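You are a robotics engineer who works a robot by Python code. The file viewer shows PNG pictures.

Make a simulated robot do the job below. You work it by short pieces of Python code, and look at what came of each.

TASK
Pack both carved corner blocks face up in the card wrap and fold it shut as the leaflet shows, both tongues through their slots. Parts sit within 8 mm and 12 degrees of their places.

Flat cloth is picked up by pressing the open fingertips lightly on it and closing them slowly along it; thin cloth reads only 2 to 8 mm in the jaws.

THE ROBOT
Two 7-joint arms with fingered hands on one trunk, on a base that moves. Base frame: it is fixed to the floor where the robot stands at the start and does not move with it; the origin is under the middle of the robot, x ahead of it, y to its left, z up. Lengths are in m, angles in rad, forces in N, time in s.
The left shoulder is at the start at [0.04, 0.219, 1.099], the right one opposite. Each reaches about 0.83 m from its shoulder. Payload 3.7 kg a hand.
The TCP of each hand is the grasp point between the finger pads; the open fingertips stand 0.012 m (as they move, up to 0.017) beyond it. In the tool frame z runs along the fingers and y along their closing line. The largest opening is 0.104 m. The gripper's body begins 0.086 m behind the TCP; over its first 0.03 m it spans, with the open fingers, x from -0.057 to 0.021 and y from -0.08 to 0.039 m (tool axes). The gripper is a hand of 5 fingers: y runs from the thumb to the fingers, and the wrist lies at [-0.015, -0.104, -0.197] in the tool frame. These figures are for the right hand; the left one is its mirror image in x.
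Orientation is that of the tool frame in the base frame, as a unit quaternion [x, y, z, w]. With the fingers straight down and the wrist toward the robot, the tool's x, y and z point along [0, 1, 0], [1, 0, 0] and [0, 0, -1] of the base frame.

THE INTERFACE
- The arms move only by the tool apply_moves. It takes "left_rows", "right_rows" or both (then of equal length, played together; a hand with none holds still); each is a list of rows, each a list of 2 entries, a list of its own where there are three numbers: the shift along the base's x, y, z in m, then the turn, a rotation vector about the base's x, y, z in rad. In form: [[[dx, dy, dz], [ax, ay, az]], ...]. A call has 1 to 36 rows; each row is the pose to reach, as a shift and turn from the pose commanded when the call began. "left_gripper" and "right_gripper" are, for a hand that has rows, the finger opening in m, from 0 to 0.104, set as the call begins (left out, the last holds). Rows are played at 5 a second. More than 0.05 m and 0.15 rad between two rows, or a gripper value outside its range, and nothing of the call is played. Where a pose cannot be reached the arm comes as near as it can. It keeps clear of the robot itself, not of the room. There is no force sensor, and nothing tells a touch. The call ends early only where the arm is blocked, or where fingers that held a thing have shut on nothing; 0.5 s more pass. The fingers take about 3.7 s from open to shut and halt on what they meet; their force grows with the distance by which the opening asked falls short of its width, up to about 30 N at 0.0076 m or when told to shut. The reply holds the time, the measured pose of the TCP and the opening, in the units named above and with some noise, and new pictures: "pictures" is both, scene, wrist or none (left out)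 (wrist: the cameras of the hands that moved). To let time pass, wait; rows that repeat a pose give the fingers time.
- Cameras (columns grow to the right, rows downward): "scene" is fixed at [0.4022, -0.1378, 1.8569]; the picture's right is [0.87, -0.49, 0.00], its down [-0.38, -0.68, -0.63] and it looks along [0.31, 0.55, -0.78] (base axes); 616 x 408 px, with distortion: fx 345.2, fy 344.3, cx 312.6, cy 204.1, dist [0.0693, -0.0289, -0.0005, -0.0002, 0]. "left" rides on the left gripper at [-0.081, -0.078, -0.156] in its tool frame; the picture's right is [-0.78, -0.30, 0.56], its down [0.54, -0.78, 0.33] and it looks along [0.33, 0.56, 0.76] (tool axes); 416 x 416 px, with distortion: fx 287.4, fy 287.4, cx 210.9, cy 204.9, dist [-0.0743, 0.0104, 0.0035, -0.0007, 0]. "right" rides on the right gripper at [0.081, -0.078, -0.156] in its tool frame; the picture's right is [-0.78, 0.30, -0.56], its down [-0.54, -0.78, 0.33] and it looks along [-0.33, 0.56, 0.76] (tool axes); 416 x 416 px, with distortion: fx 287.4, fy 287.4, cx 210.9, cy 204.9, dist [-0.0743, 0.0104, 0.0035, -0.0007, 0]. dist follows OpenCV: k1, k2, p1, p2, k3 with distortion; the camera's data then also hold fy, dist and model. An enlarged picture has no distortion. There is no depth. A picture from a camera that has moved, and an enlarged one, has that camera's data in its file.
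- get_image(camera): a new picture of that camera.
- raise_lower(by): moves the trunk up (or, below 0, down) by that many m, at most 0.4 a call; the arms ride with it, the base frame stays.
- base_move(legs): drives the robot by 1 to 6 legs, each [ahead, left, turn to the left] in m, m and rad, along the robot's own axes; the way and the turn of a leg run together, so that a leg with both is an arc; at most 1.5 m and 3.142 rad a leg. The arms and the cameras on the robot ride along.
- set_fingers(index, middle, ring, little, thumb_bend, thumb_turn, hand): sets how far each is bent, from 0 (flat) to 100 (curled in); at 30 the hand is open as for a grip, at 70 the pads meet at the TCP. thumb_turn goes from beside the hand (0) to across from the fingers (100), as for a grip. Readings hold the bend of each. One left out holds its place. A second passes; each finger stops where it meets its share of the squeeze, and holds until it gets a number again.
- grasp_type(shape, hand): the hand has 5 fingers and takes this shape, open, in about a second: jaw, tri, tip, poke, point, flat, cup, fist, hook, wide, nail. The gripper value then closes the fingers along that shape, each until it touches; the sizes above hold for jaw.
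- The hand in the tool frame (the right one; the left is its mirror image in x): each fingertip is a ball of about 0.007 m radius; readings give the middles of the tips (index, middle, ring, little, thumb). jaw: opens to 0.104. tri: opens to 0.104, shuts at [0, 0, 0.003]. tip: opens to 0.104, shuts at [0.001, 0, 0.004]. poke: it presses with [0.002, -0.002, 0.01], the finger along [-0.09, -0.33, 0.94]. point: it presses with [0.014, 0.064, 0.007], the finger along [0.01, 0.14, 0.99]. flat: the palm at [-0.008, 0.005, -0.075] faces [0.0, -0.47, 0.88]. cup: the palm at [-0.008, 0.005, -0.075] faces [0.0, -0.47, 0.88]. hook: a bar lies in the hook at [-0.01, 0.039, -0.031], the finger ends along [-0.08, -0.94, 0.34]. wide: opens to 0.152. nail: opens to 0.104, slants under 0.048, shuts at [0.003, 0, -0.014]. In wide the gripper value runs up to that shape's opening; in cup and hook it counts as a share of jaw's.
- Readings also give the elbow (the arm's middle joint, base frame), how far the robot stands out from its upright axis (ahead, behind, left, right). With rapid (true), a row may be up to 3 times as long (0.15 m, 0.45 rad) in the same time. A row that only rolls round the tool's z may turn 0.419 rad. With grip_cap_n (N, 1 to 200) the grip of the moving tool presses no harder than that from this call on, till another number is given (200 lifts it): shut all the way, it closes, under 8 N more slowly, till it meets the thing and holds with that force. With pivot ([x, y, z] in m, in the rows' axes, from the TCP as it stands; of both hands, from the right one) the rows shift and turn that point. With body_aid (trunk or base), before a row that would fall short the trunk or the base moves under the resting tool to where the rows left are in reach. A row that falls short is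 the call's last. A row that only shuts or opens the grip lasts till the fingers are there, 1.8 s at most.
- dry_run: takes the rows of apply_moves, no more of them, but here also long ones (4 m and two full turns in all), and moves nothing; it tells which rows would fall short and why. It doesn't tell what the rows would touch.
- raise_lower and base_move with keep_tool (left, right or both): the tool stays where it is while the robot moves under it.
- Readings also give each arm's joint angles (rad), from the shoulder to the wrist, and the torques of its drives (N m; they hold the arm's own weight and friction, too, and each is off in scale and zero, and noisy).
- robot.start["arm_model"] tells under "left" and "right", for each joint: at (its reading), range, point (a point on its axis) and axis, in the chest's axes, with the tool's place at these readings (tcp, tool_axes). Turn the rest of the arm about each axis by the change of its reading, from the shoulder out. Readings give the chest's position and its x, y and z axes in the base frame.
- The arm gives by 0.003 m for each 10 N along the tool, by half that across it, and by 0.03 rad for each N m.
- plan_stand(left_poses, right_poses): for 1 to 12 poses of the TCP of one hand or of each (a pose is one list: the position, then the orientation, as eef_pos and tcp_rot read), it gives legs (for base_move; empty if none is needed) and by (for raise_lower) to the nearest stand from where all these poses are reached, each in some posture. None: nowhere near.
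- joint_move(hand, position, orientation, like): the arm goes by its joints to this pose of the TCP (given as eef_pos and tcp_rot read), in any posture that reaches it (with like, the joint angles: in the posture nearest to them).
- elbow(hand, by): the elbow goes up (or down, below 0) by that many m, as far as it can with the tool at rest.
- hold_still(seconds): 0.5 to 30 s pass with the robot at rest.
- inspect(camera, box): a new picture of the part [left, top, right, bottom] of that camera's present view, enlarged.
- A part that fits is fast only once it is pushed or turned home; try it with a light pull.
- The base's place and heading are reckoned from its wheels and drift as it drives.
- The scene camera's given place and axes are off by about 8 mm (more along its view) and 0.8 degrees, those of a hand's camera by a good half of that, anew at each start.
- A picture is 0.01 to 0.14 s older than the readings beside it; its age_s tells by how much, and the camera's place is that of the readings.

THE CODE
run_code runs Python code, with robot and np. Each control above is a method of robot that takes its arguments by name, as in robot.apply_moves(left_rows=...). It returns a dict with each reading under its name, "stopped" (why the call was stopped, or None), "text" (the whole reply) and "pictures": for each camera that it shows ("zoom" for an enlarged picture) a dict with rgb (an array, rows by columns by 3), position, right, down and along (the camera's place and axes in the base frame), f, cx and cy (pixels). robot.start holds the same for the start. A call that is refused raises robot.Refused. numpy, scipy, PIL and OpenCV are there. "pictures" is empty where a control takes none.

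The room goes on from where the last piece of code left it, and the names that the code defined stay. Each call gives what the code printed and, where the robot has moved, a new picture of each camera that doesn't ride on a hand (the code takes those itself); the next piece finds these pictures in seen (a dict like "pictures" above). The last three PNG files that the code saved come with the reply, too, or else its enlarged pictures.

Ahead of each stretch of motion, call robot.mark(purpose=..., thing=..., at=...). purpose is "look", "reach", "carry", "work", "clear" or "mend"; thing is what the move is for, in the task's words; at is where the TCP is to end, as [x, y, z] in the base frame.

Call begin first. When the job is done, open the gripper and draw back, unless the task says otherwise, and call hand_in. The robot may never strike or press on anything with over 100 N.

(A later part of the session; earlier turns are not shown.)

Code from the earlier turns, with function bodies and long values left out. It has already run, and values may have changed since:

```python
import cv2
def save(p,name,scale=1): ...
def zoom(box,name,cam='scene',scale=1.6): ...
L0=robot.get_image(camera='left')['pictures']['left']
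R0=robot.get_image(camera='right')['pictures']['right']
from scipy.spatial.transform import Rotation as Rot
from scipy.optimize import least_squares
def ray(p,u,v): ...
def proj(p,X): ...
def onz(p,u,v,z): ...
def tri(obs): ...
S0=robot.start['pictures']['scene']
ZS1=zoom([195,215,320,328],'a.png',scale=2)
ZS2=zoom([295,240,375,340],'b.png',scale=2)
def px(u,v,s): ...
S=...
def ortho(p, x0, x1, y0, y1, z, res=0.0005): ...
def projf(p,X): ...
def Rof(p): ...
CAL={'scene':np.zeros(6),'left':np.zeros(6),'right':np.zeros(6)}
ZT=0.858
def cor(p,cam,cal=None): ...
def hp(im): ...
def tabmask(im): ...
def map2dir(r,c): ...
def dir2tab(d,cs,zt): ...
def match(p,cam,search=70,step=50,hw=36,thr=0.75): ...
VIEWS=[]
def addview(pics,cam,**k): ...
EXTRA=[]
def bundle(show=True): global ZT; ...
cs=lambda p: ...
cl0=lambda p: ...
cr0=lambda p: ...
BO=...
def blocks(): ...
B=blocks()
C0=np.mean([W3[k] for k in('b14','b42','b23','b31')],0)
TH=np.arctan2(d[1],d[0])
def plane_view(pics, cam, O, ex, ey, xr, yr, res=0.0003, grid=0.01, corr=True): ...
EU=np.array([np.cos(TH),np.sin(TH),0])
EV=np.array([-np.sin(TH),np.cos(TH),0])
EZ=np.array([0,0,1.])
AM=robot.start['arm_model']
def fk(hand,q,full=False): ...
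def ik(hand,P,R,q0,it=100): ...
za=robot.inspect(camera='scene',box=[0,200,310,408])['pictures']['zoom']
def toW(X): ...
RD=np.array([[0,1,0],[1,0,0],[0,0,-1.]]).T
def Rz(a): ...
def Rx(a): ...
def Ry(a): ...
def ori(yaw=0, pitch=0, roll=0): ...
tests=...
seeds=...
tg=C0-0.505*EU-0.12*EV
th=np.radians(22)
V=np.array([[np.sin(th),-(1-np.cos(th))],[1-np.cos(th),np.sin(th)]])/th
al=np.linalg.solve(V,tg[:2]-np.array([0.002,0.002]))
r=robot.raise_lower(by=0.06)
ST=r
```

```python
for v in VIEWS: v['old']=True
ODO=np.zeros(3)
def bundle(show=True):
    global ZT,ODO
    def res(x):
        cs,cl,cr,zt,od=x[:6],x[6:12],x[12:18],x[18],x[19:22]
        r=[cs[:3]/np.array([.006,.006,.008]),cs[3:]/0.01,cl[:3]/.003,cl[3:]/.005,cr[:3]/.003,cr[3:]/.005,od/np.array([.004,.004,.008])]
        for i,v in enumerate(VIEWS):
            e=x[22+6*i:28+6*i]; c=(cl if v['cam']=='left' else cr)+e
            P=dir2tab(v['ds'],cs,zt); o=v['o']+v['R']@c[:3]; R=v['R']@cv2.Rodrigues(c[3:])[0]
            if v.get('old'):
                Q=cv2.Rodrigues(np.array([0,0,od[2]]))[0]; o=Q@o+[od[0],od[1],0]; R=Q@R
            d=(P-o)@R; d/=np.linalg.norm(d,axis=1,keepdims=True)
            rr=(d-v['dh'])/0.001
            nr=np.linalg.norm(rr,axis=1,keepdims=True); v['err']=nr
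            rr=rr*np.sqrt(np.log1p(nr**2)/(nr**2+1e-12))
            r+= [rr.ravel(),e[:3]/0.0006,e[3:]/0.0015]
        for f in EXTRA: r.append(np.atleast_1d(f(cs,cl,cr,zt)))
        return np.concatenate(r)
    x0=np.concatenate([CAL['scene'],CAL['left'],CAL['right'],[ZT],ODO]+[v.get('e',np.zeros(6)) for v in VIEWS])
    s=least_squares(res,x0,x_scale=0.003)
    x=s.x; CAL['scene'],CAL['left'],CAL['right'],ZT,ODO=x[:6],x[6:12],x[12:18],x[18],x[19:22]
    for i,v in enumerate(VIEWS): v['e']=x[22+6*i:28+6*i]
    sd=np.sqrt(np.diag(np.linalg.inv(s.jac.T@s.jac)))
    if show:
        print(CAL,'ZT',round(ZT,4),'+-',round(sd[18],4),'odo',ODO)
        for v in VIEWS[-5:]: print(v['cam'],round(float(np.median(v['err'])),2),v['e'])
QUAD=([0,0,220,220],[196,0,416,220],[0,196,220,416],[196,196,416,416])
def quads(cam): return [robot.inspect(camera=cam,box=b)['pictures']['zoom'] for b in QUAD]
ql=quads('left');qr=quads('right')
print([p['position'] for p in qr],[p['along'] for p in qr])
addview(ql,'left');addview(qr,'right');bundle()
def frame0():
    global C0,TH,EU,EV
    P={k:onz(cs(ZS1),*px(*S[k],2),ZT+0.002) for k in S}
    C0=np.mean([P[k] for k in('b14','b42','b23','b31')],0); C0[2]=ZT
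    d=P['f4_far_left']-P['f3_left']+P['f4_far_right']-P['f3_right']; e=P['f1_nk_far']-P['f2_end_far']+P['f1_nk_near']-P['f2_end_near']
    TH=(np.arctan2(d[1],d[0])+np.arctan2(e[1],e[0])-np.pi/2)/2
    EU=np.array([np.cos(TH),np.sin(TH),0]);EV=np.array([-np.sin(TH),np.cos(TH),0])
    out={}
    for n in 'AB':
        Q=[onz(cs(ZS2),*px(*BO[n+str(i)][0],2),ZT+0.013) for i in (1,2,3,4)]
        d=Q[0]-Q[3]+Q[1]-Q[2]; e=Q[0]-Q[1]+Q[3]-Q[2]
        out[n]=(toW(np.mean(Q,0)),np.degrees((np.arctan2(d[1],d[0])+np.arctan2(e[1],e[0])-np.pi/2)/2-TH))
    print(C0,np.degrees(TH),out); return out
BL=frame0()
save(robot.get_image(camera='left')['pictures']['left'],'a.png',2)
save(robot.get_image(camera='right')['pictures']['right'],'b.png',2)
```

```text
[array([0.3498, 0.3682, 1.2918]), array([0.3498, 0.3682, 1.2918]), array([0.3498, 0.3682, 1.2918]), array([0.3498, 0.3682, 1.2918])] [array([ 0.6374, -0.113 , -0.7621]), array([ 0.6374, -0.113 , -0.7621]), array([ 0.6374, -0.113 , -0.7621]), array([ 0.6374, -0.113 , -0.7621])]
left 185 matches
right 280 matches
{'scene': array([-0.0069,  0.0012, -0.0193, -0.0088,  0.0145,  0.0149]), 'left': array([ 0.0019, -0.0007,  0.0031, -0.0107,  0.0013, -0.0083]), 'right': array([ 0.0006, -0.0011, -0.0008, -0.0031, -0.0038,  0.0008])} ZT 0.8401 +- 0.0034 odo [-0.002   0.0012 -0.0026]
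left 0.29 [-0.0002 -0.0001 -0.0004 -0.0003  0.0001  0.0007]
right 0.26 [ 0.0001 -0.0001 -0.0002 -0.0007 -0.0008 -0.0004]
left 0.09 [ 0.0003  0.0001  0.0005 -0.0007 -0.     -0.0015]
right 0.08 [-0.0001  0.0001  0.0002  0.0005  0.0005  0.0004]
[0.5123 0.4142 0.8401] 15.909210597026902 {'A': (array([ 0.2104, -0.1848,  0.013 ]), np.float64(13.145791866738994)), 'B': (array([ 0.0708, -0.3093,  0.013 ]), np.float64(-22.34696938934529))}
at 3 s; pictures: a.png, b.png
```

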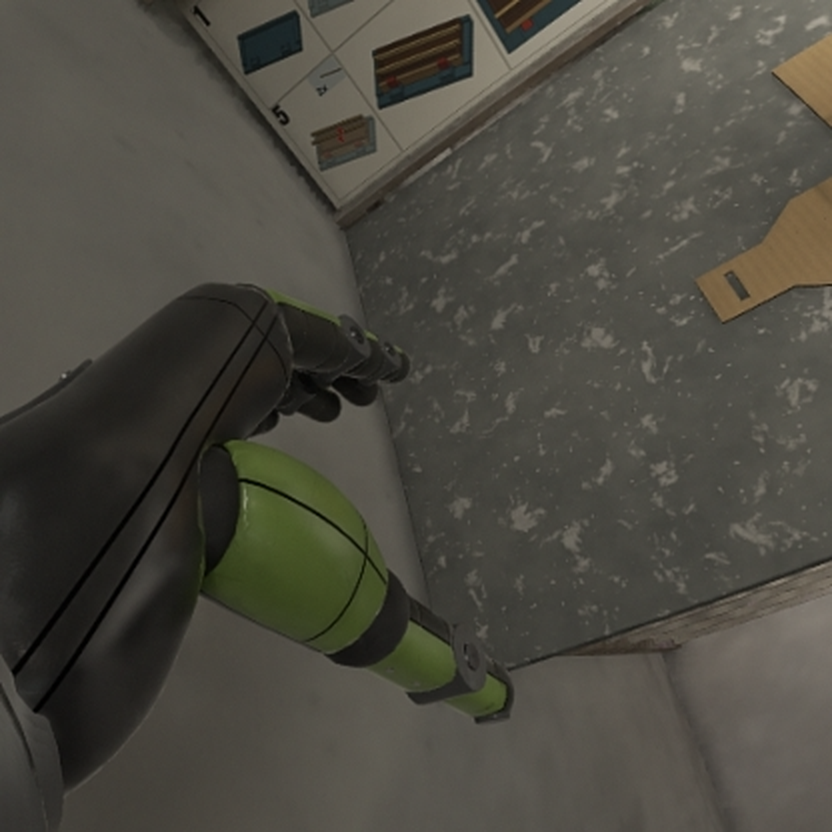

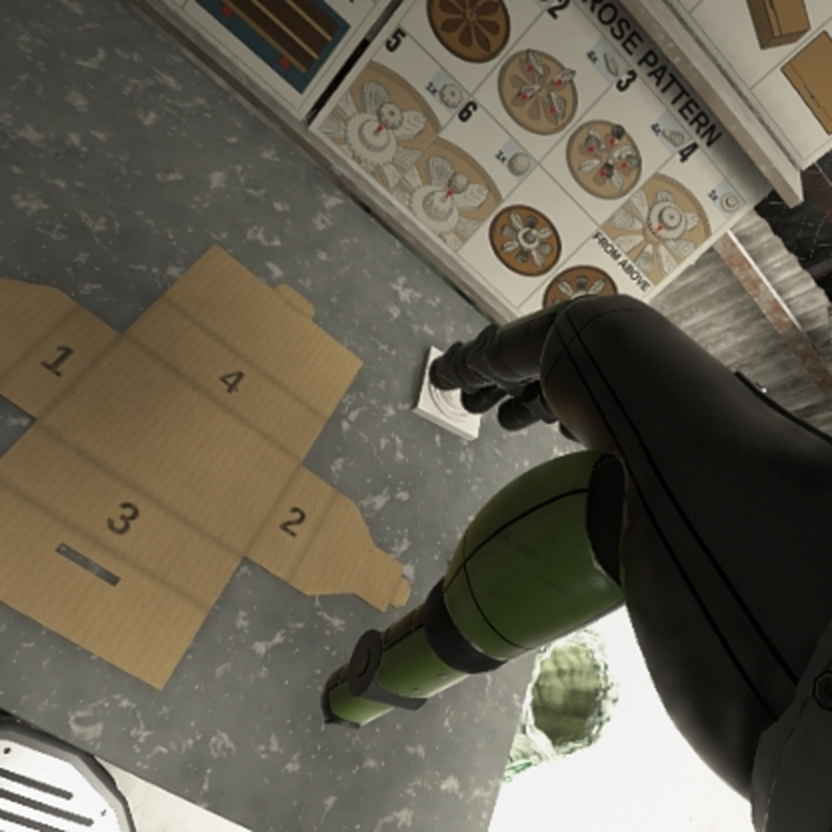

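```python
def tips(st,h):
    return np.array(st[h+'_eef_pos'])+Rot.from_quat(st[h+'_tcp_rot']).apply(np.array(st[h+'_fingertips']))
def zoomat(cam,X,half):
    base=robot.get_image(camera=cam)['pictures'][cam]
    u,v=projf(cor(base,cam),X)[0]; H,Wd=base['rgb'].shape[:2]; hw=half*Wd/H
    u=np.clip(u,hw,Wd-hw); v=np.clip(v,half,H-half)
    return robot.inspect(camera=cam,box=[int(u-hw),int(v-half),int(u+hw),int(v+half)])['pictures']['zoom']
def draw_balls(p,cam,Xs,s=2,rad=0.007,im=None):
    if im is None: im=cv2.resize(p['rgb'],None,fx=s,fy=s,interpolation=cv2.INTER_CUBIC)
    q=cor(p,cam)
    for X in Xs:
        d=X-q['position'];d/=np.linalg.norm(d);a=np.cross(d,[0.3,0.2,1]);a/=np.linalg.norm(a);b=np.cross(d,a)
        t=np.linspace(0,2*np.pi,24,endpoint=False)
        for u,v in (projf(q,np.vstack([X,X+rad*(np.outer(np.cos(t),a)+np.outer(np.sin(t),b))]))+0.5)*s-0.5:
            cv2.circle(im,(int(round(u)),int(round(v))),1,(255,0,0),-1)
    return im
def gam(im,g=0.6): return (255*(im/255.)**g).astype(np.uint8)
ims=[];FT={}
for h in('left','right'):
    T=tips(ST,h); row=[]
    for i in (0,4):
        z=zoomat(h,T[i],35); FT[h,i]=z; row.append(gam(draw_balls(z,h,T,1.5)))
    ims.append(np.hstack(row))
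save(np.vstack(ims),'a.png')
row=[]
for h in('left','right'):
    T=tips(ST,h); z=zoomat('scene',T[[0,4]].mean(0),34); FT[h,'s']=z; row.append(gam(draw_balls(z,'scene',T,2)))
save(row[0],'b.png');save(row[1],'c.png')
print(robot.get_image(camera='left').keys())
```

```text
dict_keys(['stopped', 'text', 'taken', 'pictures'])
at 3 s; pictures: a.png, b.png, c.png
```

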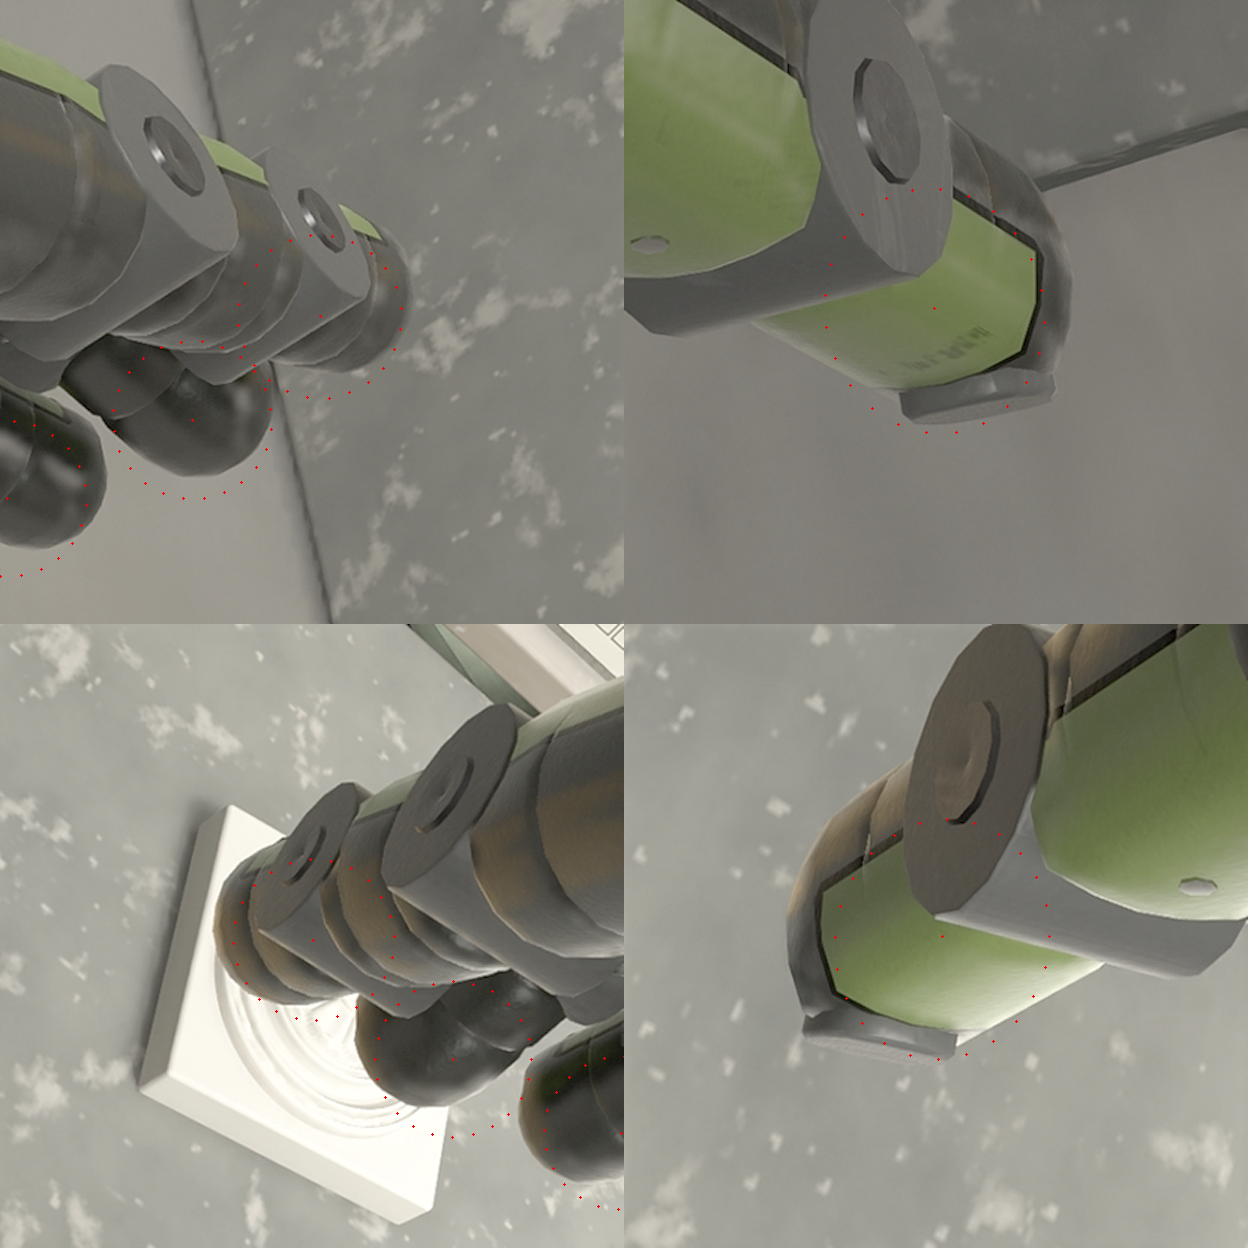

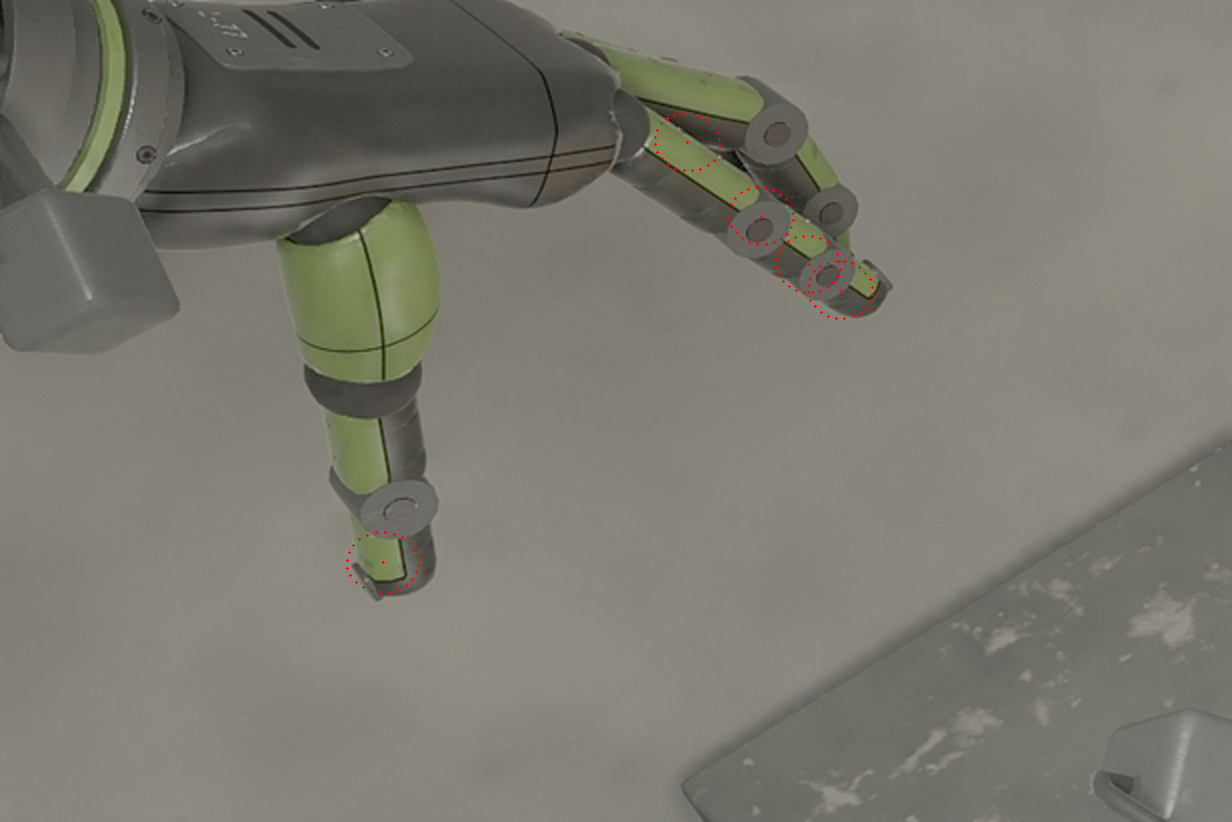

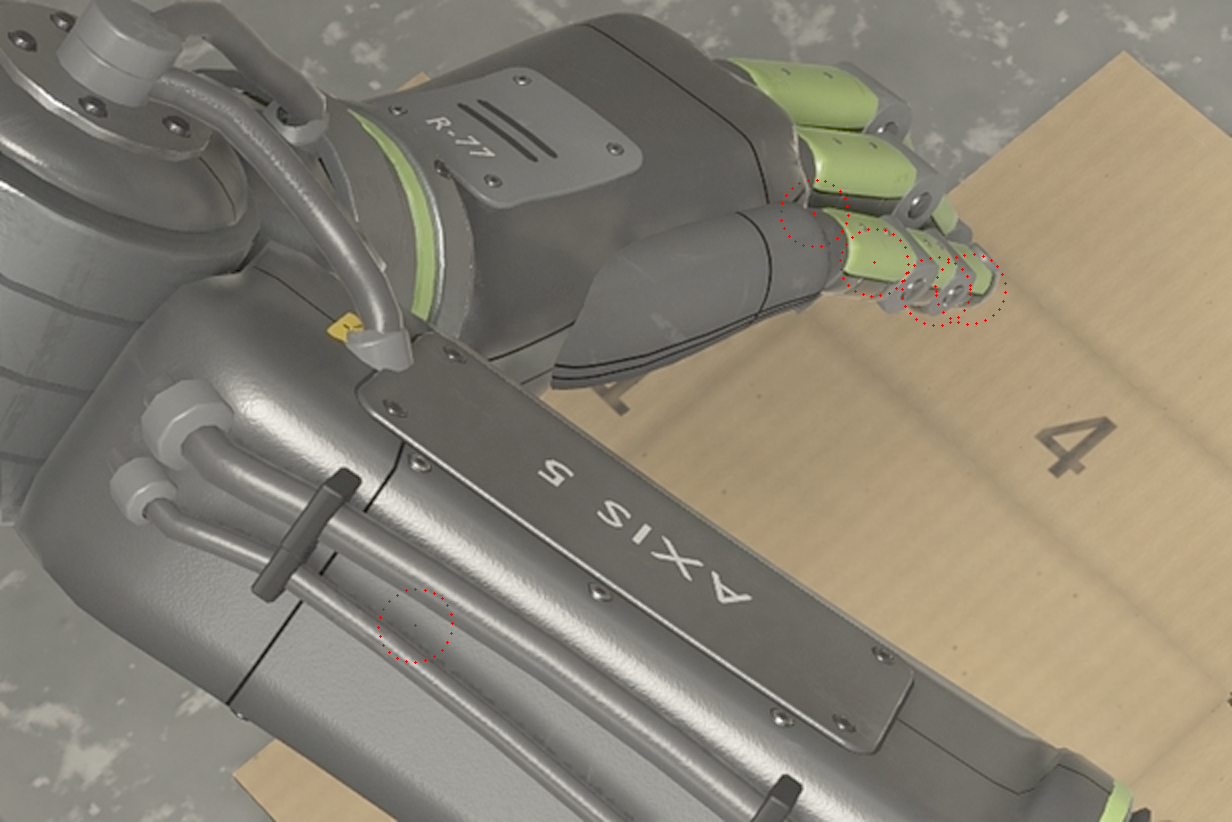

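```python
def sight(p,cam,u,v,X,sig):
    def f(cs_,cl,cr,zt):
        q=cor(p,cam,{'scene':cs_,'left':cl,'right':cr}[cam])
        D=X-q['position']; z=D@q['along']
        return np.array([D@q['right']-z*(u-p['cx'])/p['f'],D@q['down']-z*(v-p['cy'])/p['f']])/sig
    EXTRA.append(f)
TL=tips(ST,'left');TR=tips(ST,'right')
for i,(u,v) in {0:(331,293),1:(194,398),2:(30,472)}.items(): sight(FT['left',0],'left',*px(u,v,1.5),TL[i],0.0007)
sight(FT['left',4],'left',*px(961-624,290,1.5),TL[4],0.001)
for i,(u,v) in {0:(294,924),1:(432,1029),2:(597,1104)}.items(): sight(FT['right',0],'right',*px(u,v-624,1.5),TR[i],0.0007)
sight(FT['right',4],'right',*px(895-624,926-624,1.5),TR[4],0.001)
sight(FT['left','s'],'scene',*px(856,288,2),TL[0],0.0015);sight(FT['left','s'],'scene',*px(402,564,2),TL[4],0.0015)
sight(FT['right','s'],'scene',*px(963,272,2),TR[3],0.0015)
bundle();BL=frame0()
```

```text
{'scene': array([-0.0039,  0.0019, -0.0295, -0.0088,  0.0147,  0.0151]), 'left': array([ 0.001 ,  0.0013,  0.002 , -0.0105,  0.0013, -0.0082]), 'right': array([ 0.0024,  0.0007, -0.0018, -0.0035, -0.0035,  0.0009])} ZT 0.8367 +- 0.0015 odo [-0.0017 -0.002  -0.0025]
left 0.3 [ 0.0001 -0.0001 -0.0003 -0.0003  0.0003  0.0008]
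right 0.26 [-0.0001 -0.0002 -0.0001 -0.0008 -0.0011 -0.0004]
left 0.09 [ 0.0002  0.0003  0.0001 -0.0007  0.0001 -0.0015]
right 0.09 [-0.0003  0.0001 -0.0003  0.0007  0.0002  0.0005]
[0.5129 0.4125 0.8367] 15.895646785502862 {'A': (array([ 0.2127, -0.1867,  0.013 ]), np.float64(13.146143014535872)), 'B': (array([ 0.0715, -0.3126,  0.013 ]), np.float64(-22.346868342187154))}
at 3 s; pictures: none, as the robot has not moved
```

```python
from scipy.spatial.transform import Slerp
from scipy.interpolate import PchipInterpolator
def Wp(u,v,z): return C0+u*EU+v*EV+z*EZ
def Wr(R): return Rz(np.degrees(TH))@R
def pose(h): return np.array(ST[h+'_eef_pos']),Rot.from_quat(ST[h+'_tcp_rot']).as_matrix()
CMD={h:pose(h) for h in('left','right')}
def sync(h): CMD[h]=pose(h)
def path(h,wps,step=0.035,astep=0.11,n=None):
    P0,R0_=CMD[h]
    Y=np.array([np.zeros(6)]+[np.concatenate([P-P0,Rot.from_matrix(R@R0_.T).as_rotvec()]) for P,R in wps])
    def ln(Y): 
        d=np.diff(Y,axis=0); return np.maximum(np.linalg.norm(d[:,:3],axis=1)/step,np.linalg.norm(d[:,3:],axis=1)/astep)+1e-6
    s=np.concatenate([[0],np.cumsum(ln(Y))]); D=PchipInterpolator(s,Y)(np.linspace(0,s[-1],400))
    s=np.concatenate([[0],np.cumsum(ln(D))])
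    if n is None: n=max(1,int(np.ceil(s[-1]+0.9)))
    w=np.ones(n)
    if n>2: w[0]=0.6;w[-1]=0.5
    t=np.cumsum(w)/w.sum()*s[-1]
    return np.stack([np.interp(t,s,D[:,k]) for k in range(6)],1)
def rowsof(Y): return [[[float(a) for a in y[:3]],[float(a) for a in y[3:]]] for y in Y]
def report(h):
    P,R=pose(h); print(h,'W',(toW(P)*1000).round(1),'err',((P-CMD[h][0])*1000).round(1),'aerr',np.degrees(Rot.from_matrix(R@CMD[h][1].T).magnitude()).round(1),'w',ST[h+'_width'],'q',np.round(ST[h+'_joint angles'],2),'elbow',toW(np.array(ST[h+'_elbow'])).round(2))
def go(left=None,right=None,step=0.035,astep=0.11,hold=0,dry=False,n=None,**kw):
    global ST
    W={h:w for h,w in(('left',left),('right',right)) if w is not None}
    if n is None: n=max(len(path(h,w,step,astep)) for h,w in W.items())
    Ys={h:path(h,w,step,astep,n) for h,w in W.items()}
    Ys={h:np.vstack([Y]+[Y[-1:]]*hold) for h,Y in Ys.items()}
    a={h+'_rows':rowsof(Y) for h,Y in Ys.items()}
    if dry:
        r=robot.dry_run(**a); print(n,'rows',r['text']); return r
    r=robot.apply_moves(**a,**kw); ST=r
    for h,w in W.items(): CMD[h]=(np.array(w[-1][0]),np.array(w[-1][1]))
    if r['stopped']: print('STOPPED',r['stopped'])
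    for h in W: report(h)
    if r['stopped']:
        for h in W: sync(h)
    return r
def WP(u,v,z,yaw=0,pitch=0,roll=0): return (Wp(u,v,z),Wr(ori(yaw,pitch,roll)))
b,yb=BL['B']
w=[WP(0.03,-0.22,0.19,-14),WP(b[0],b[1],0.075,yb)]
d=go(right=w,dry=True)
```

```text
12 rows every row is in reach
right fingertips at the last pose, as now bent (base frame): [[0.723, 0.129, 0.91], [0.722, 0.112, 0.909], [0.721, 0.095, 0.913], [0.717, 0.081, 0.932], [0.606, 0.136, 0.912]]
at 3 s; pictures: scene
```

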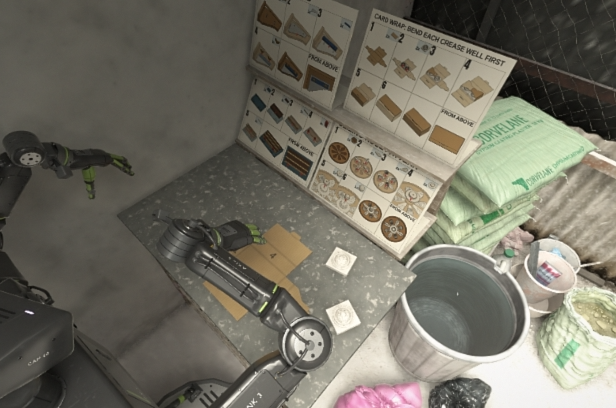

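```python
robot.mark(purpose='reach',thing='first carved corner block',at=Wp(b[0],b[1],0.017).tolist())
r=go(right=w,right_gripper=0.098)
print(r['right_fingertips'])
qr=quads('right');addview(qr,'right',search=20,step=40);bundle();BL=frame0()
p=robot.get_image(camera='right')['pictures']['right'];save(draw_balls(p,'right',tips(ST,'right')),'a.png')
```

```text
right W [  67.6 -317.1   73.5] err [-2.6 -5.4 -1.5] aerr 0.5 w 0.0957 q [ 1.44  0.82 -1.56  1.76  0.83 -1.44  1.49] elbow [-0.2  -0.53  0.29]
[[0.0053, 0.0559, 0.0042], [-0.0112, 0.0559, 0.0038], [-0.0271, 0.0558, -0.0003], [-0.0431, 0.0551, -0.0186], [-0.0007, -0.0564, 0.0035]]
right 74 matches
{'scene': array([-0.0053,  0.0022, -0.028 , -0.0087,  0.015 ,  0.0155]), 'left': array([ 0.0011,  0.0012,  0.0017, -0.0105,  0.0013, -0.0079]), 'right': array([ 0.0023,  0.0008, -0.0019, -0.0028, -0.0036,  0.0013])} ZT 0.8379 +- 0.0011 odo [-0.0021 -0.0013 -0.003 ]
left 0.3 [ 0.0001 -0.0003 -0.0003 -0.0002  0.0003  0.0006]
right 0.26 [-0.0002 -0.0002 -0.0002 -0.0011 -0.0013 -0.0005]
left 0.09 [ 0.0003  0.0001  0.0001 -0.0004  0.0003 -0.0013]
right 0.09 [-0.0005  0.0001 -0.0006 -0.0001  0.0003  0.0005]
right 0.13 [ 0.     -0.0002  0.0003  0.0015 -0.0002  0.0001]
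[0.5121 0.4124 0.8379] 15.865582591413206 {'A': (array([ 0.2122, -0.1862,  0.013 ]), np.float64(13.145423376138888)), 'B': (array([ 0.0713, -0.3118,  0.013 ]), np.float64(-22.347444948315022))}
at 7 s; pictures: scene, a.png
```

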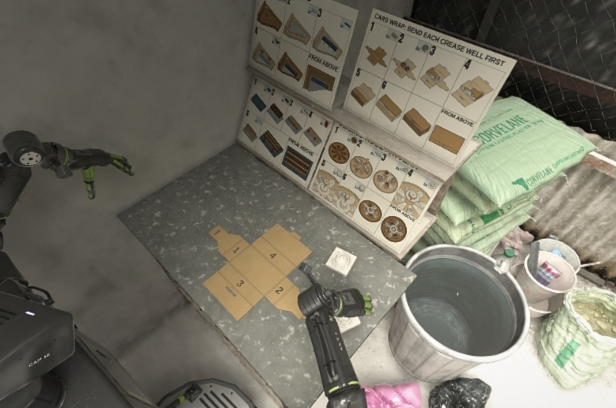

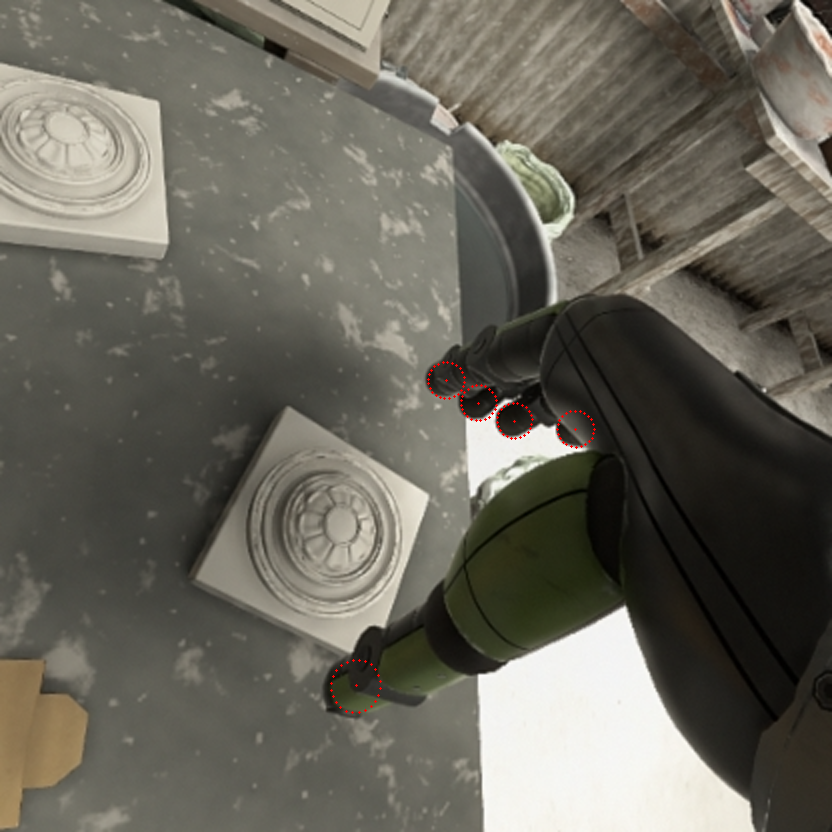

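```python
print(d.keys())
T2C={}
for h,p0 in(('left',L0),('right',R0)):
    P=np.array(robot.start[h+'_eef_pos']);R=Rot.from_quat(robot.start[h+'_tcp_rot']).as_matrix()
    T2C[h]=(R.T@(p0['position']-P),R.T@Rof(p0)); print(T2C[h][0])
def campose(h,p=None):
    if p is None: p=robot.get_image(camera=h)['pictures'][h]
    R=Rof(p)@T2C[h][1].T; return np.array(p['position'])-R@T2C[h][0],R
for i in range(2): print(campose('right')[0],pose('right')[0],CMD['right'][0])
print(campose('left')[0],pose('left')[0],CMD['left'][0])
print(ST['text'])
Q=[toW(onz(cor(p,'right'),*px(u,v,2),ZT+0.013)) for u,v in((287,405),(429,496),(194,577))]
print(Q,(Q[1]+Q[2])/2,np.linalg.norm(Q[0]-Q[1]),np.linalg.norm(Q[0]-Q[2]))
```

```text
dict_keys(['stopped', 'text', 'every row is in reach', 'right fingertips at the last pose, as now bent (base frame)', 'pictures'])
[-0.0802 -0.0792 -0.1548]
[ 0.0798 -0.0785 -0.1543]
[0.6645 0.128  0.9103] [0.6648 0.126  0.9102] [0.6674 0.1314 0.9117]
[0.6645 0.128  0.9103] [0.6648 0.126  0.9102] [0.6674 0.1314 0.9117]
[0.2408 0.7239 1.1225] [0.2408 0.7246 1.1225] [0.2388 0.725  1.1203]
t: 6.6
left_eef_pos: [0.2408, 0.7246, 1.1225]
left_tcp_rot: [0.567, 0.824, -0.001, 0.0]
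left_width: 0.1033
left_shape: jaw
left_bend: [30.0, 30.0, 30.0, 30.0, 30.0, 97.0]
left_fingertips: [[-0.0058, 0.0581, 0.0026], [0.0105, 0.0589, 0.0048], [0.0283, 0.0598, -0.0002], [0.0423, 0.0574, -0.019], [-0.0003, -0.0587, 0.0012]]
left_joint angles: [0.012, 1.426, 0.703, 1.922, 1.485, -1.672, 0.257]
left_joint torques: [4.0, 13.6, 6.49, -0.07, -0.29, 0.87, 0.1]
left_elbow: [-0.0814, 0.6752, 1.1255]
right_eef_pos: [0.6648, 0.126, 0.9102]
right_tcp_rot: [0.745, 0.667, -0.004, 0.0]
right_width: 0.0957
right_shape: jaw
right_bend: [32.0, 32.0, 32.0, 33.0, 34.0, 97.0]
right_fingertips: [[0.0053, 0.0559, 0.0042], [-0.0112, 0.0559, 0.0038], [-0.0271, 0.0558, -0.0003], [-0.0431, 0.0551, -0.0186], [-0.0007, -0.0564, 0.0035]]
right_joint angles: [1.443, 0.817, -1.557, 1.765, 0.827, -1.438, 1.491]
right_joint torques: [15.31, 0.22, 7.59, 0.48, -0.76, -0.02, 0.02]
right_elbow: [0.4647, -0.1544, 1.1289]
right joints allow a turn about the tool's z of: [2.269, -2.793]
trunk travel left (down, up): [-0.396, 0.075]
robot x, y, heading: [0.0599, 0.1536, 0.365]
stands out: [0.623, 0.347, 0.598, 0.501]
chest position: [0.0585, 0.1564, 1.1576]
chest axes: [[0.9337, 0.3581, -0.0014], [-0.3581, 0.9337, -0.001], [0.001, 0.0014, 1.0]]
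[array([ 0.1219, -0.2902,  0.013 ]), array([ 0.0918, -0.3622,  0.013 ]), array([ 0.0498, -0.2609,  0.013 ])] [ 0.0708 -0.3116  0.013 ] 0.07810552791481973 0.07789270500763457
at 7 s; pictures: none, as the robot has not moved
```

```python
T2C['left']=(np.array([-0.081,-0.078,-0.156]),T2C['left'][1]);T2C['right']=(np.array([0.081,-0.078,-0.156]),T2C['right'][1])
for h in CMD: CMD[h]=((campose(h)[0]+pose(h)[0])/2,pose(h)[1])
b,yb=BL['B']
r=go(right=[WP(b[0],b[1],0.045,yb),WP(b[0],b[1],0.017,yb)],step=0.02,pictures='wrist')
pw=r['pictures']['right'];P,R=pose('right');print(R.T@(pw['position']-P))
r=go(right=[CMD['right']],hold=1,right_gripper=0.066,grip_cap_n=14)
print(r['right_fingertips'],r['right_bend']); print([(toW(x)*1000).round(1) for x in tips(ST,'right')])
p=robot.get_image(camera='right')['pictures']['right'];save(gam(draw_balls(p,'right',tips(ST,'right'))),'a.png')
```

```text
right W [  71.5 -310.1   21.6] err [-0.3  1.7  4.6] aerr 0.3 w 0.0957 q [ 1.36  0.78 -1.61  1.71  0.74 -1.35  1.55] elbow [-0.2  -0.52  0.27]
[ 0.0804 -0.0766 -0.1549]
right W [  71.8 -310.1   21.7] err [-0.   1.8  4.7] aerr 0.1 w 0.0727 q [ 1.36  0.78 -1.61  1.71  0.74 -1.35  1.55] elbow [-0.2  -0.52  0.27]
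[[0.0057, 0.0441, 0.0044], [-0.0107, 0.0453, 0.0039], [-0.0269, 0.0413, -0.0003], [-0.043, 0.0424, -0.0123], [0.0004, -0.0436, 0.0028]] [41.0, 41.0, 45.0, 45.0, 43.0, 99.0]
[array([ 114.8, -321.6,   17.2]), array([ 109.7, -337.2,   17.7]), array([  99.8, -350.7,   21.9]), array([  94.7, -366. ,   33.8]), array([  31.7, -293.1,   18.9])]
at 10 s; pictures: scene, a.png
```

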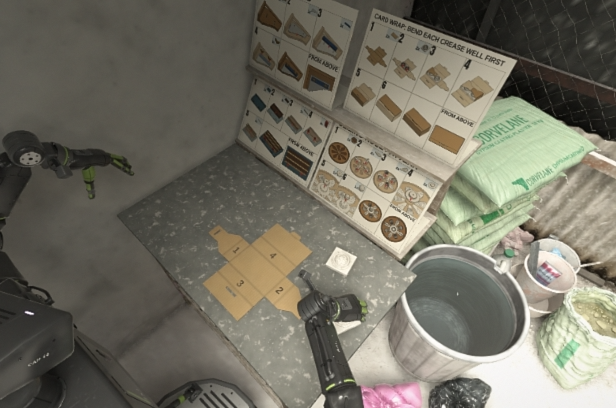

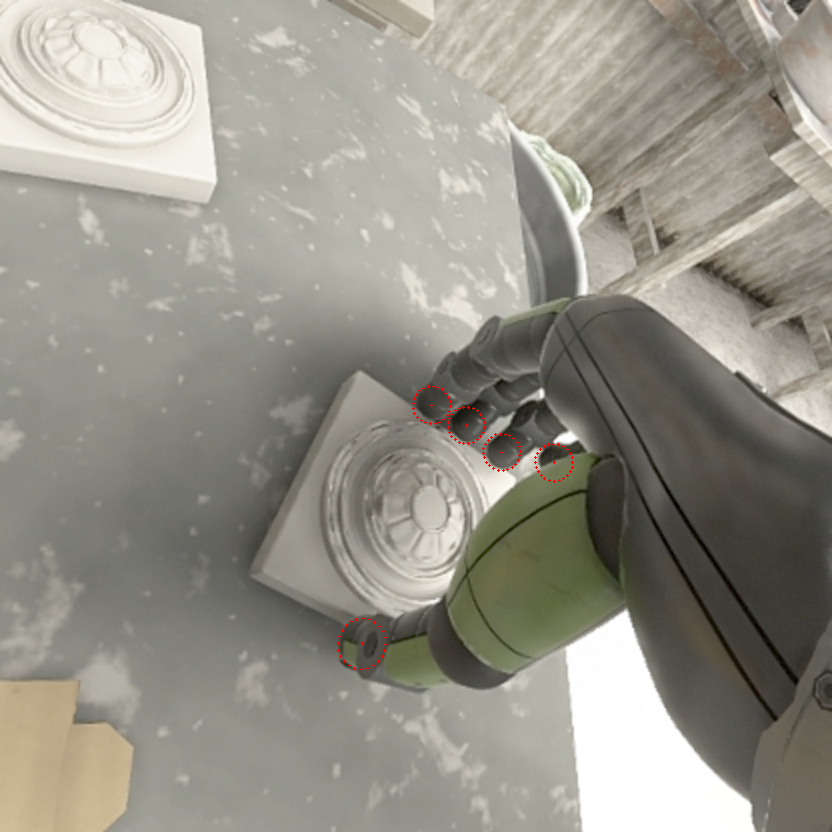

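```python
qr=quads('right');v=addview(qr,'right',search=25,step=30,hw=30);bundle();BL=frame0()
print(toW(campose('right')[0]),toW(pose('right')[0]))
print(ST['chest position'],ST['trunk travel left (down, up)'],ST['right_joint torques'])
def fkW(h):
    P,R=fk(h,ST[h+'_joint angles']); A=np.array(ST['chest axes']).T; return np.array(ST['chest position'])+A@P
print(toW(fkW('right')))
z=zoom([150,170,290,350],'a.png',cam='right',scale=2.5); save(gam(draw_balls(z,'right',tips(ST,'right'),2.5)),'a.png')
z=zoomat('scene',pose('right')[0],34); save(gam(draw_balls(z,'scene',tips(ST,'right'),2)),'b.png')
```

```text
right 173 matches
{'scene': array([-0.0055,  0.0022, -0.029 , -0.0088,  0.0156,  0.0158]), 'left': array([ 0.001 ,  0.0012,  0.0016, -0.0102,  0.0014, -0.0078]), 'right': array([ 0.0022,  0.0009, -0.0021, -0.0026, -0.0034,  0.0016])} ZT 0.8379 +- 0.0009 odo [-0.0022 -0.0016 -0.0033]
right 0.26 [-0.0001 -0.0001 -0.0002 -0.0012 -0.0012 -0.0005]
left 0.09 [ 0.0003  0.0001  0.0001 -0.0002  0.0003 -0.0012]
right 0.08 [-0.0002  0.0002 -0.0006 -0.0006  0.0005  0.0007]
right 0.13 [ 0.0005 -0.0001  0.0006  0.0011  0.0003  0.0002]
right 0.12 [-0.0008 -0.     -0.0003  0.0007 -0.0009 -0.0002]
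[0.5122 0.4121 0.8379] 15.834478961307925 {'A': (array([ 0.2123, -0.1863,  0.013 ]), np.float64(13.146085790913647)), 'B': (array([ 0.0714, -0.312 ,  0.013 ]), np.float64(-22.34815177468315))}
[ 0.0722 -0.3108  0.0204] [ 0.072  -0.3097  0.0217]
[0.0584, 0.1569, 1.1581] [-0.396, 0.075] [13.68, -0.55, 6.67, -0.08, -0.82, 0.15, 0.0]
[ 0.0706 -0.3112  0.0216]
at 10 s; pictures: a.png, b.png
```

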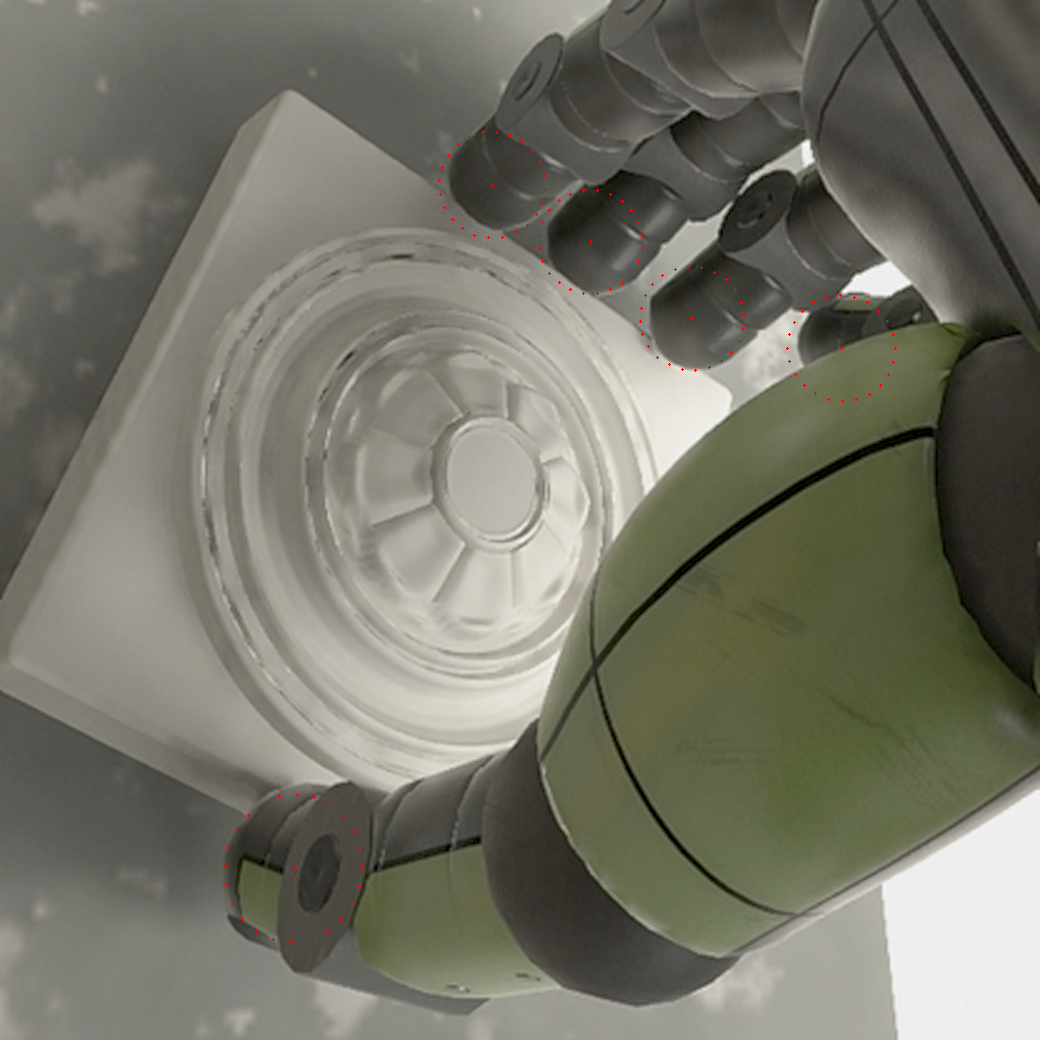

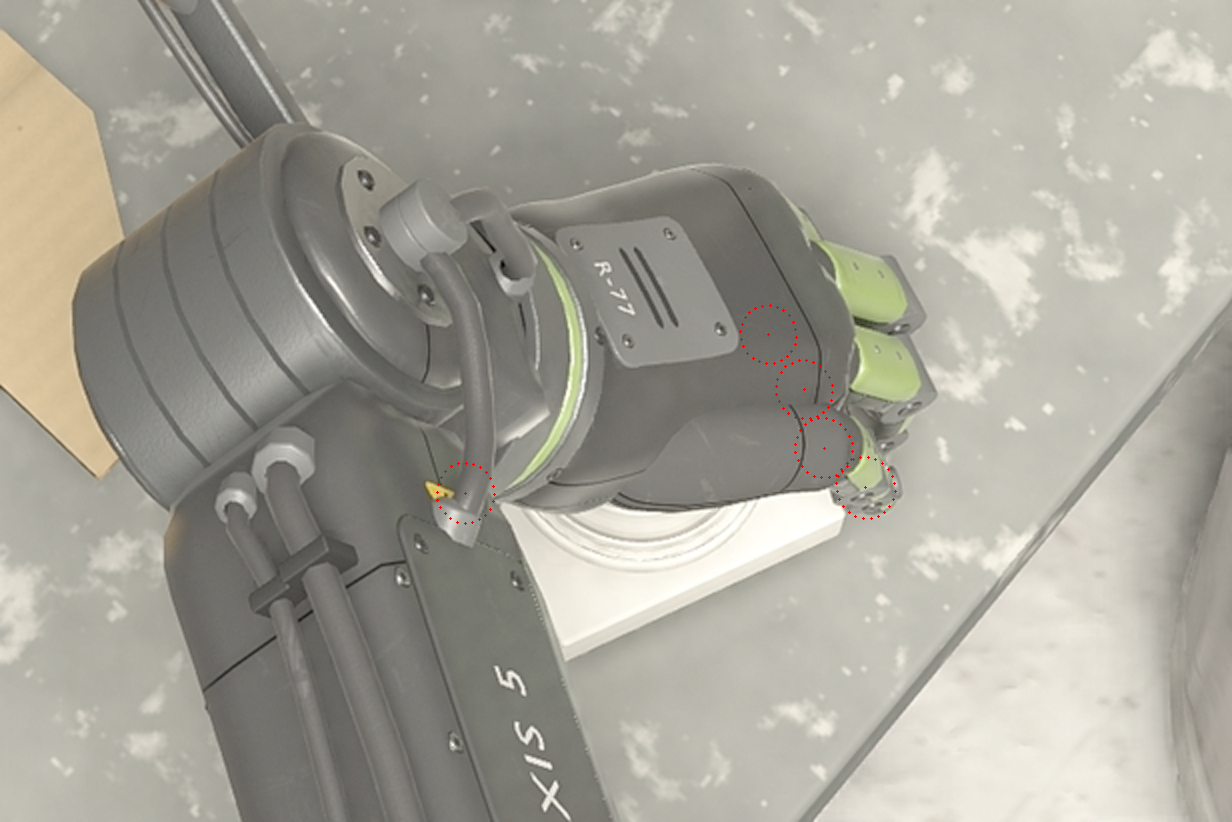

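```python
def meas(h): return (campose(h)[0]+pose(h)[0])/2
def resync(h,k=1.0): CMD[h]=(CMD[h][0]+k*(meas(h)-CMD[h][0]),CMD[h][1])
def showtips(h): print(h,'tips',[(toW(x)*1000).round(1).tolist() for x in tips(ST,h)],ST[h+'_bend'])
def hv(h,name,s=2,g=0.75):
    p=robot.get_image(camera=h)['pictures'][h];save(gam(p['rgb'],g),name,s); return p
resync('right')
robot.mark(purpose='mend',thing='first carved corner block',at=Wp(b[0],b[1],0.013).tolist())
r=go(right=[CMD['right']],right_gripper=0.086)
r=go(right=[WP(b[0],b[1],0.013,yb)],step=0.01)
print(toW(meas('right')))
if toW(meas('right'))[2]<0.0155:
    r=go(right=[CMD['right']],hold=1,right_gripper=0.066,grip_cap_n=14)
showtips('right');hv('right','a.png')
```

```text
right W [  72.2 -310.6   21.8] err [ 0.2 -0.3  0.7] aerr 0.2 w 0.0868 q [ 1.36  0.78 -1.61  1.7   0.74 -1.35  1.55] elbow [-0.19 -0.52  0.27]
right W [  71.8 -310.4   13. ] err [ 0.1  1.5 -0. ] aerr 0.2 w 0.0863 q [ 1.35  0.78 -1.61  1.7   0.72 -1.34  1.56] elbow [-0.2  -0.53  0.27]
[ 0.0717 -0.3105  0.0127]
right W [  72.2 -310.3   12.6] err [ 0.4  1.7 -0.4] aerr 0.3 w 0.0733 q [ 1.35  0.78 -1.61  1.7   0.72 -1.34  1.56] elbow [-0.2  -0.53  0.27]
right tips [[115.2, -321.5, 8.8], [109.0, -337.6, 9.3], [101.7, -353.5, 13.0], [89.4, -362.8, 23.8], [31.6, -293.2, 9.7]] [42.0, 42.0, 42.0, 48.0, 42.0, 99.0]
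at 13 s; pictures: scene, a.png
```

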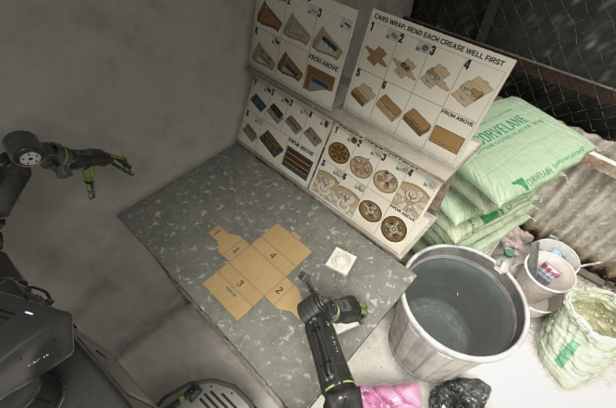

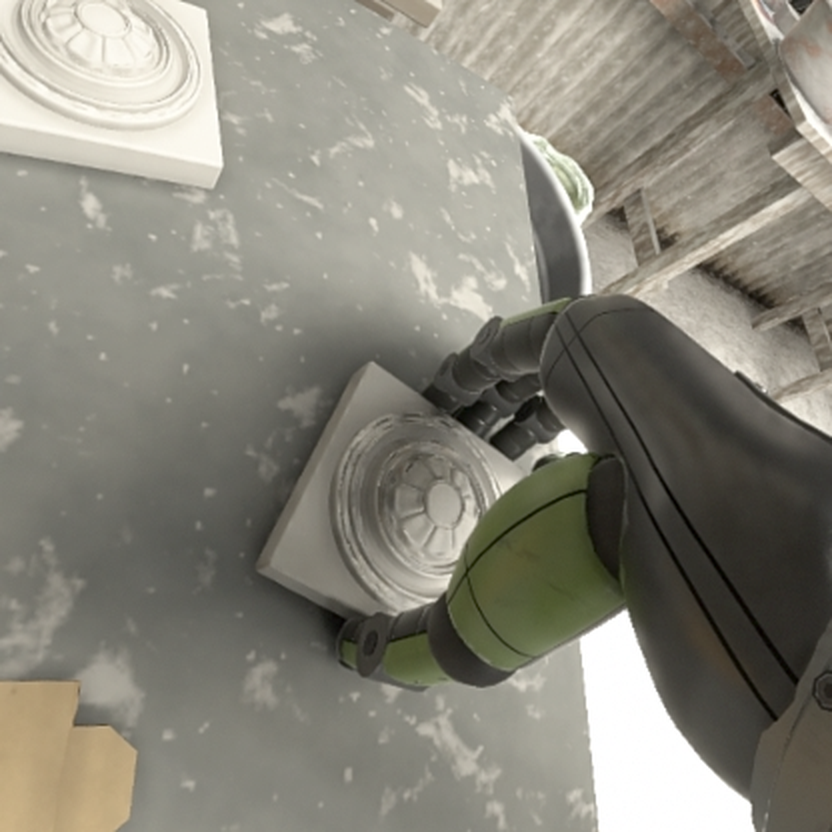

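```python
pg=robot.get_image(camera='right')['pictures']['right']
robot.mark(purpose='carry',thing='first carved corner block',at=Wp(0,0.042,0.015).tolist())
r=go(right=[WP(b[0],b[1],0.035,yb),WP(0.05,-0.24,0.07,-16),WP(0.005,-0.02,0.06,-1),WP(0,0.042,0.035,0)],step=0.03)
qr=quads('right');v=addview(qr,'right',search=25,step=30,hw=30);bundle();BL=frame0()
showtips('right');p=hv('right','a.png')
```

```text
right W [-0.6 42.  33.7] err [-0.6 -0.2 -1.3] aerr 0.4 w 0.0722 q [ 1.38 -0.08 -1.63  1.33  0.74 -1.46  1.59] elbow [-0.15 -0.27  0.26]
right 400 matches
{'scene': array([-0.0052,  0.0028, -0.0283, -0.0083,  0.015 ,  0.0157]), 'left': array([ 0.0011,  0.001 ,  0.0009, -0.0108,  0.0012, -0.008 ]), 'right': array([ 0.0024,  0.001 , -0.0021, -0.002 , -0.0041,  0.0012])} ZT 0.8387 +- 0.0008 odo [-0.002  -0.0015 -0.0035]
left 0.09 [ 0.0004 -0.      0.     -0.0001  0.0004 -0.0012]
right 0.08 [ 0.0001  0.0003 -0.0007 -0.0008  0.0008  0.0008]
right 0.15 [ 0.0006 -0.0001  0.0001  0.0008  0.0005  0.0004]
right 0.12 [-0.0007 -0.0001 -0.0008  0.0003 -0.0005 -0.0001]
right 0.14 [-0.0007  0.0002  0.0012  0.0009 -0.0012 -0.0005]
[0.512  0.4119 0.8387] 15.85859340126836 {'A': (array([ 0.212 , -0.1861,  0.013 ]), np.float64(13.14217063241203)), 'B': (array([ 0.0713, -0.3117,  0.013 ]), np.float64(-22.349963573999787))}
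right tips [[42.6, 48.5, 28.9], [44.0, 30.4, 28.8], [43.3, 13.0, 33.2], [38.2, 0.1, 43.4], [-44.2, 42.8, 30.0]] [42.0, 42.0, 42.0, 47.0, 42.0, 99.0]
at 17 s; pictures: scene, a.png
```

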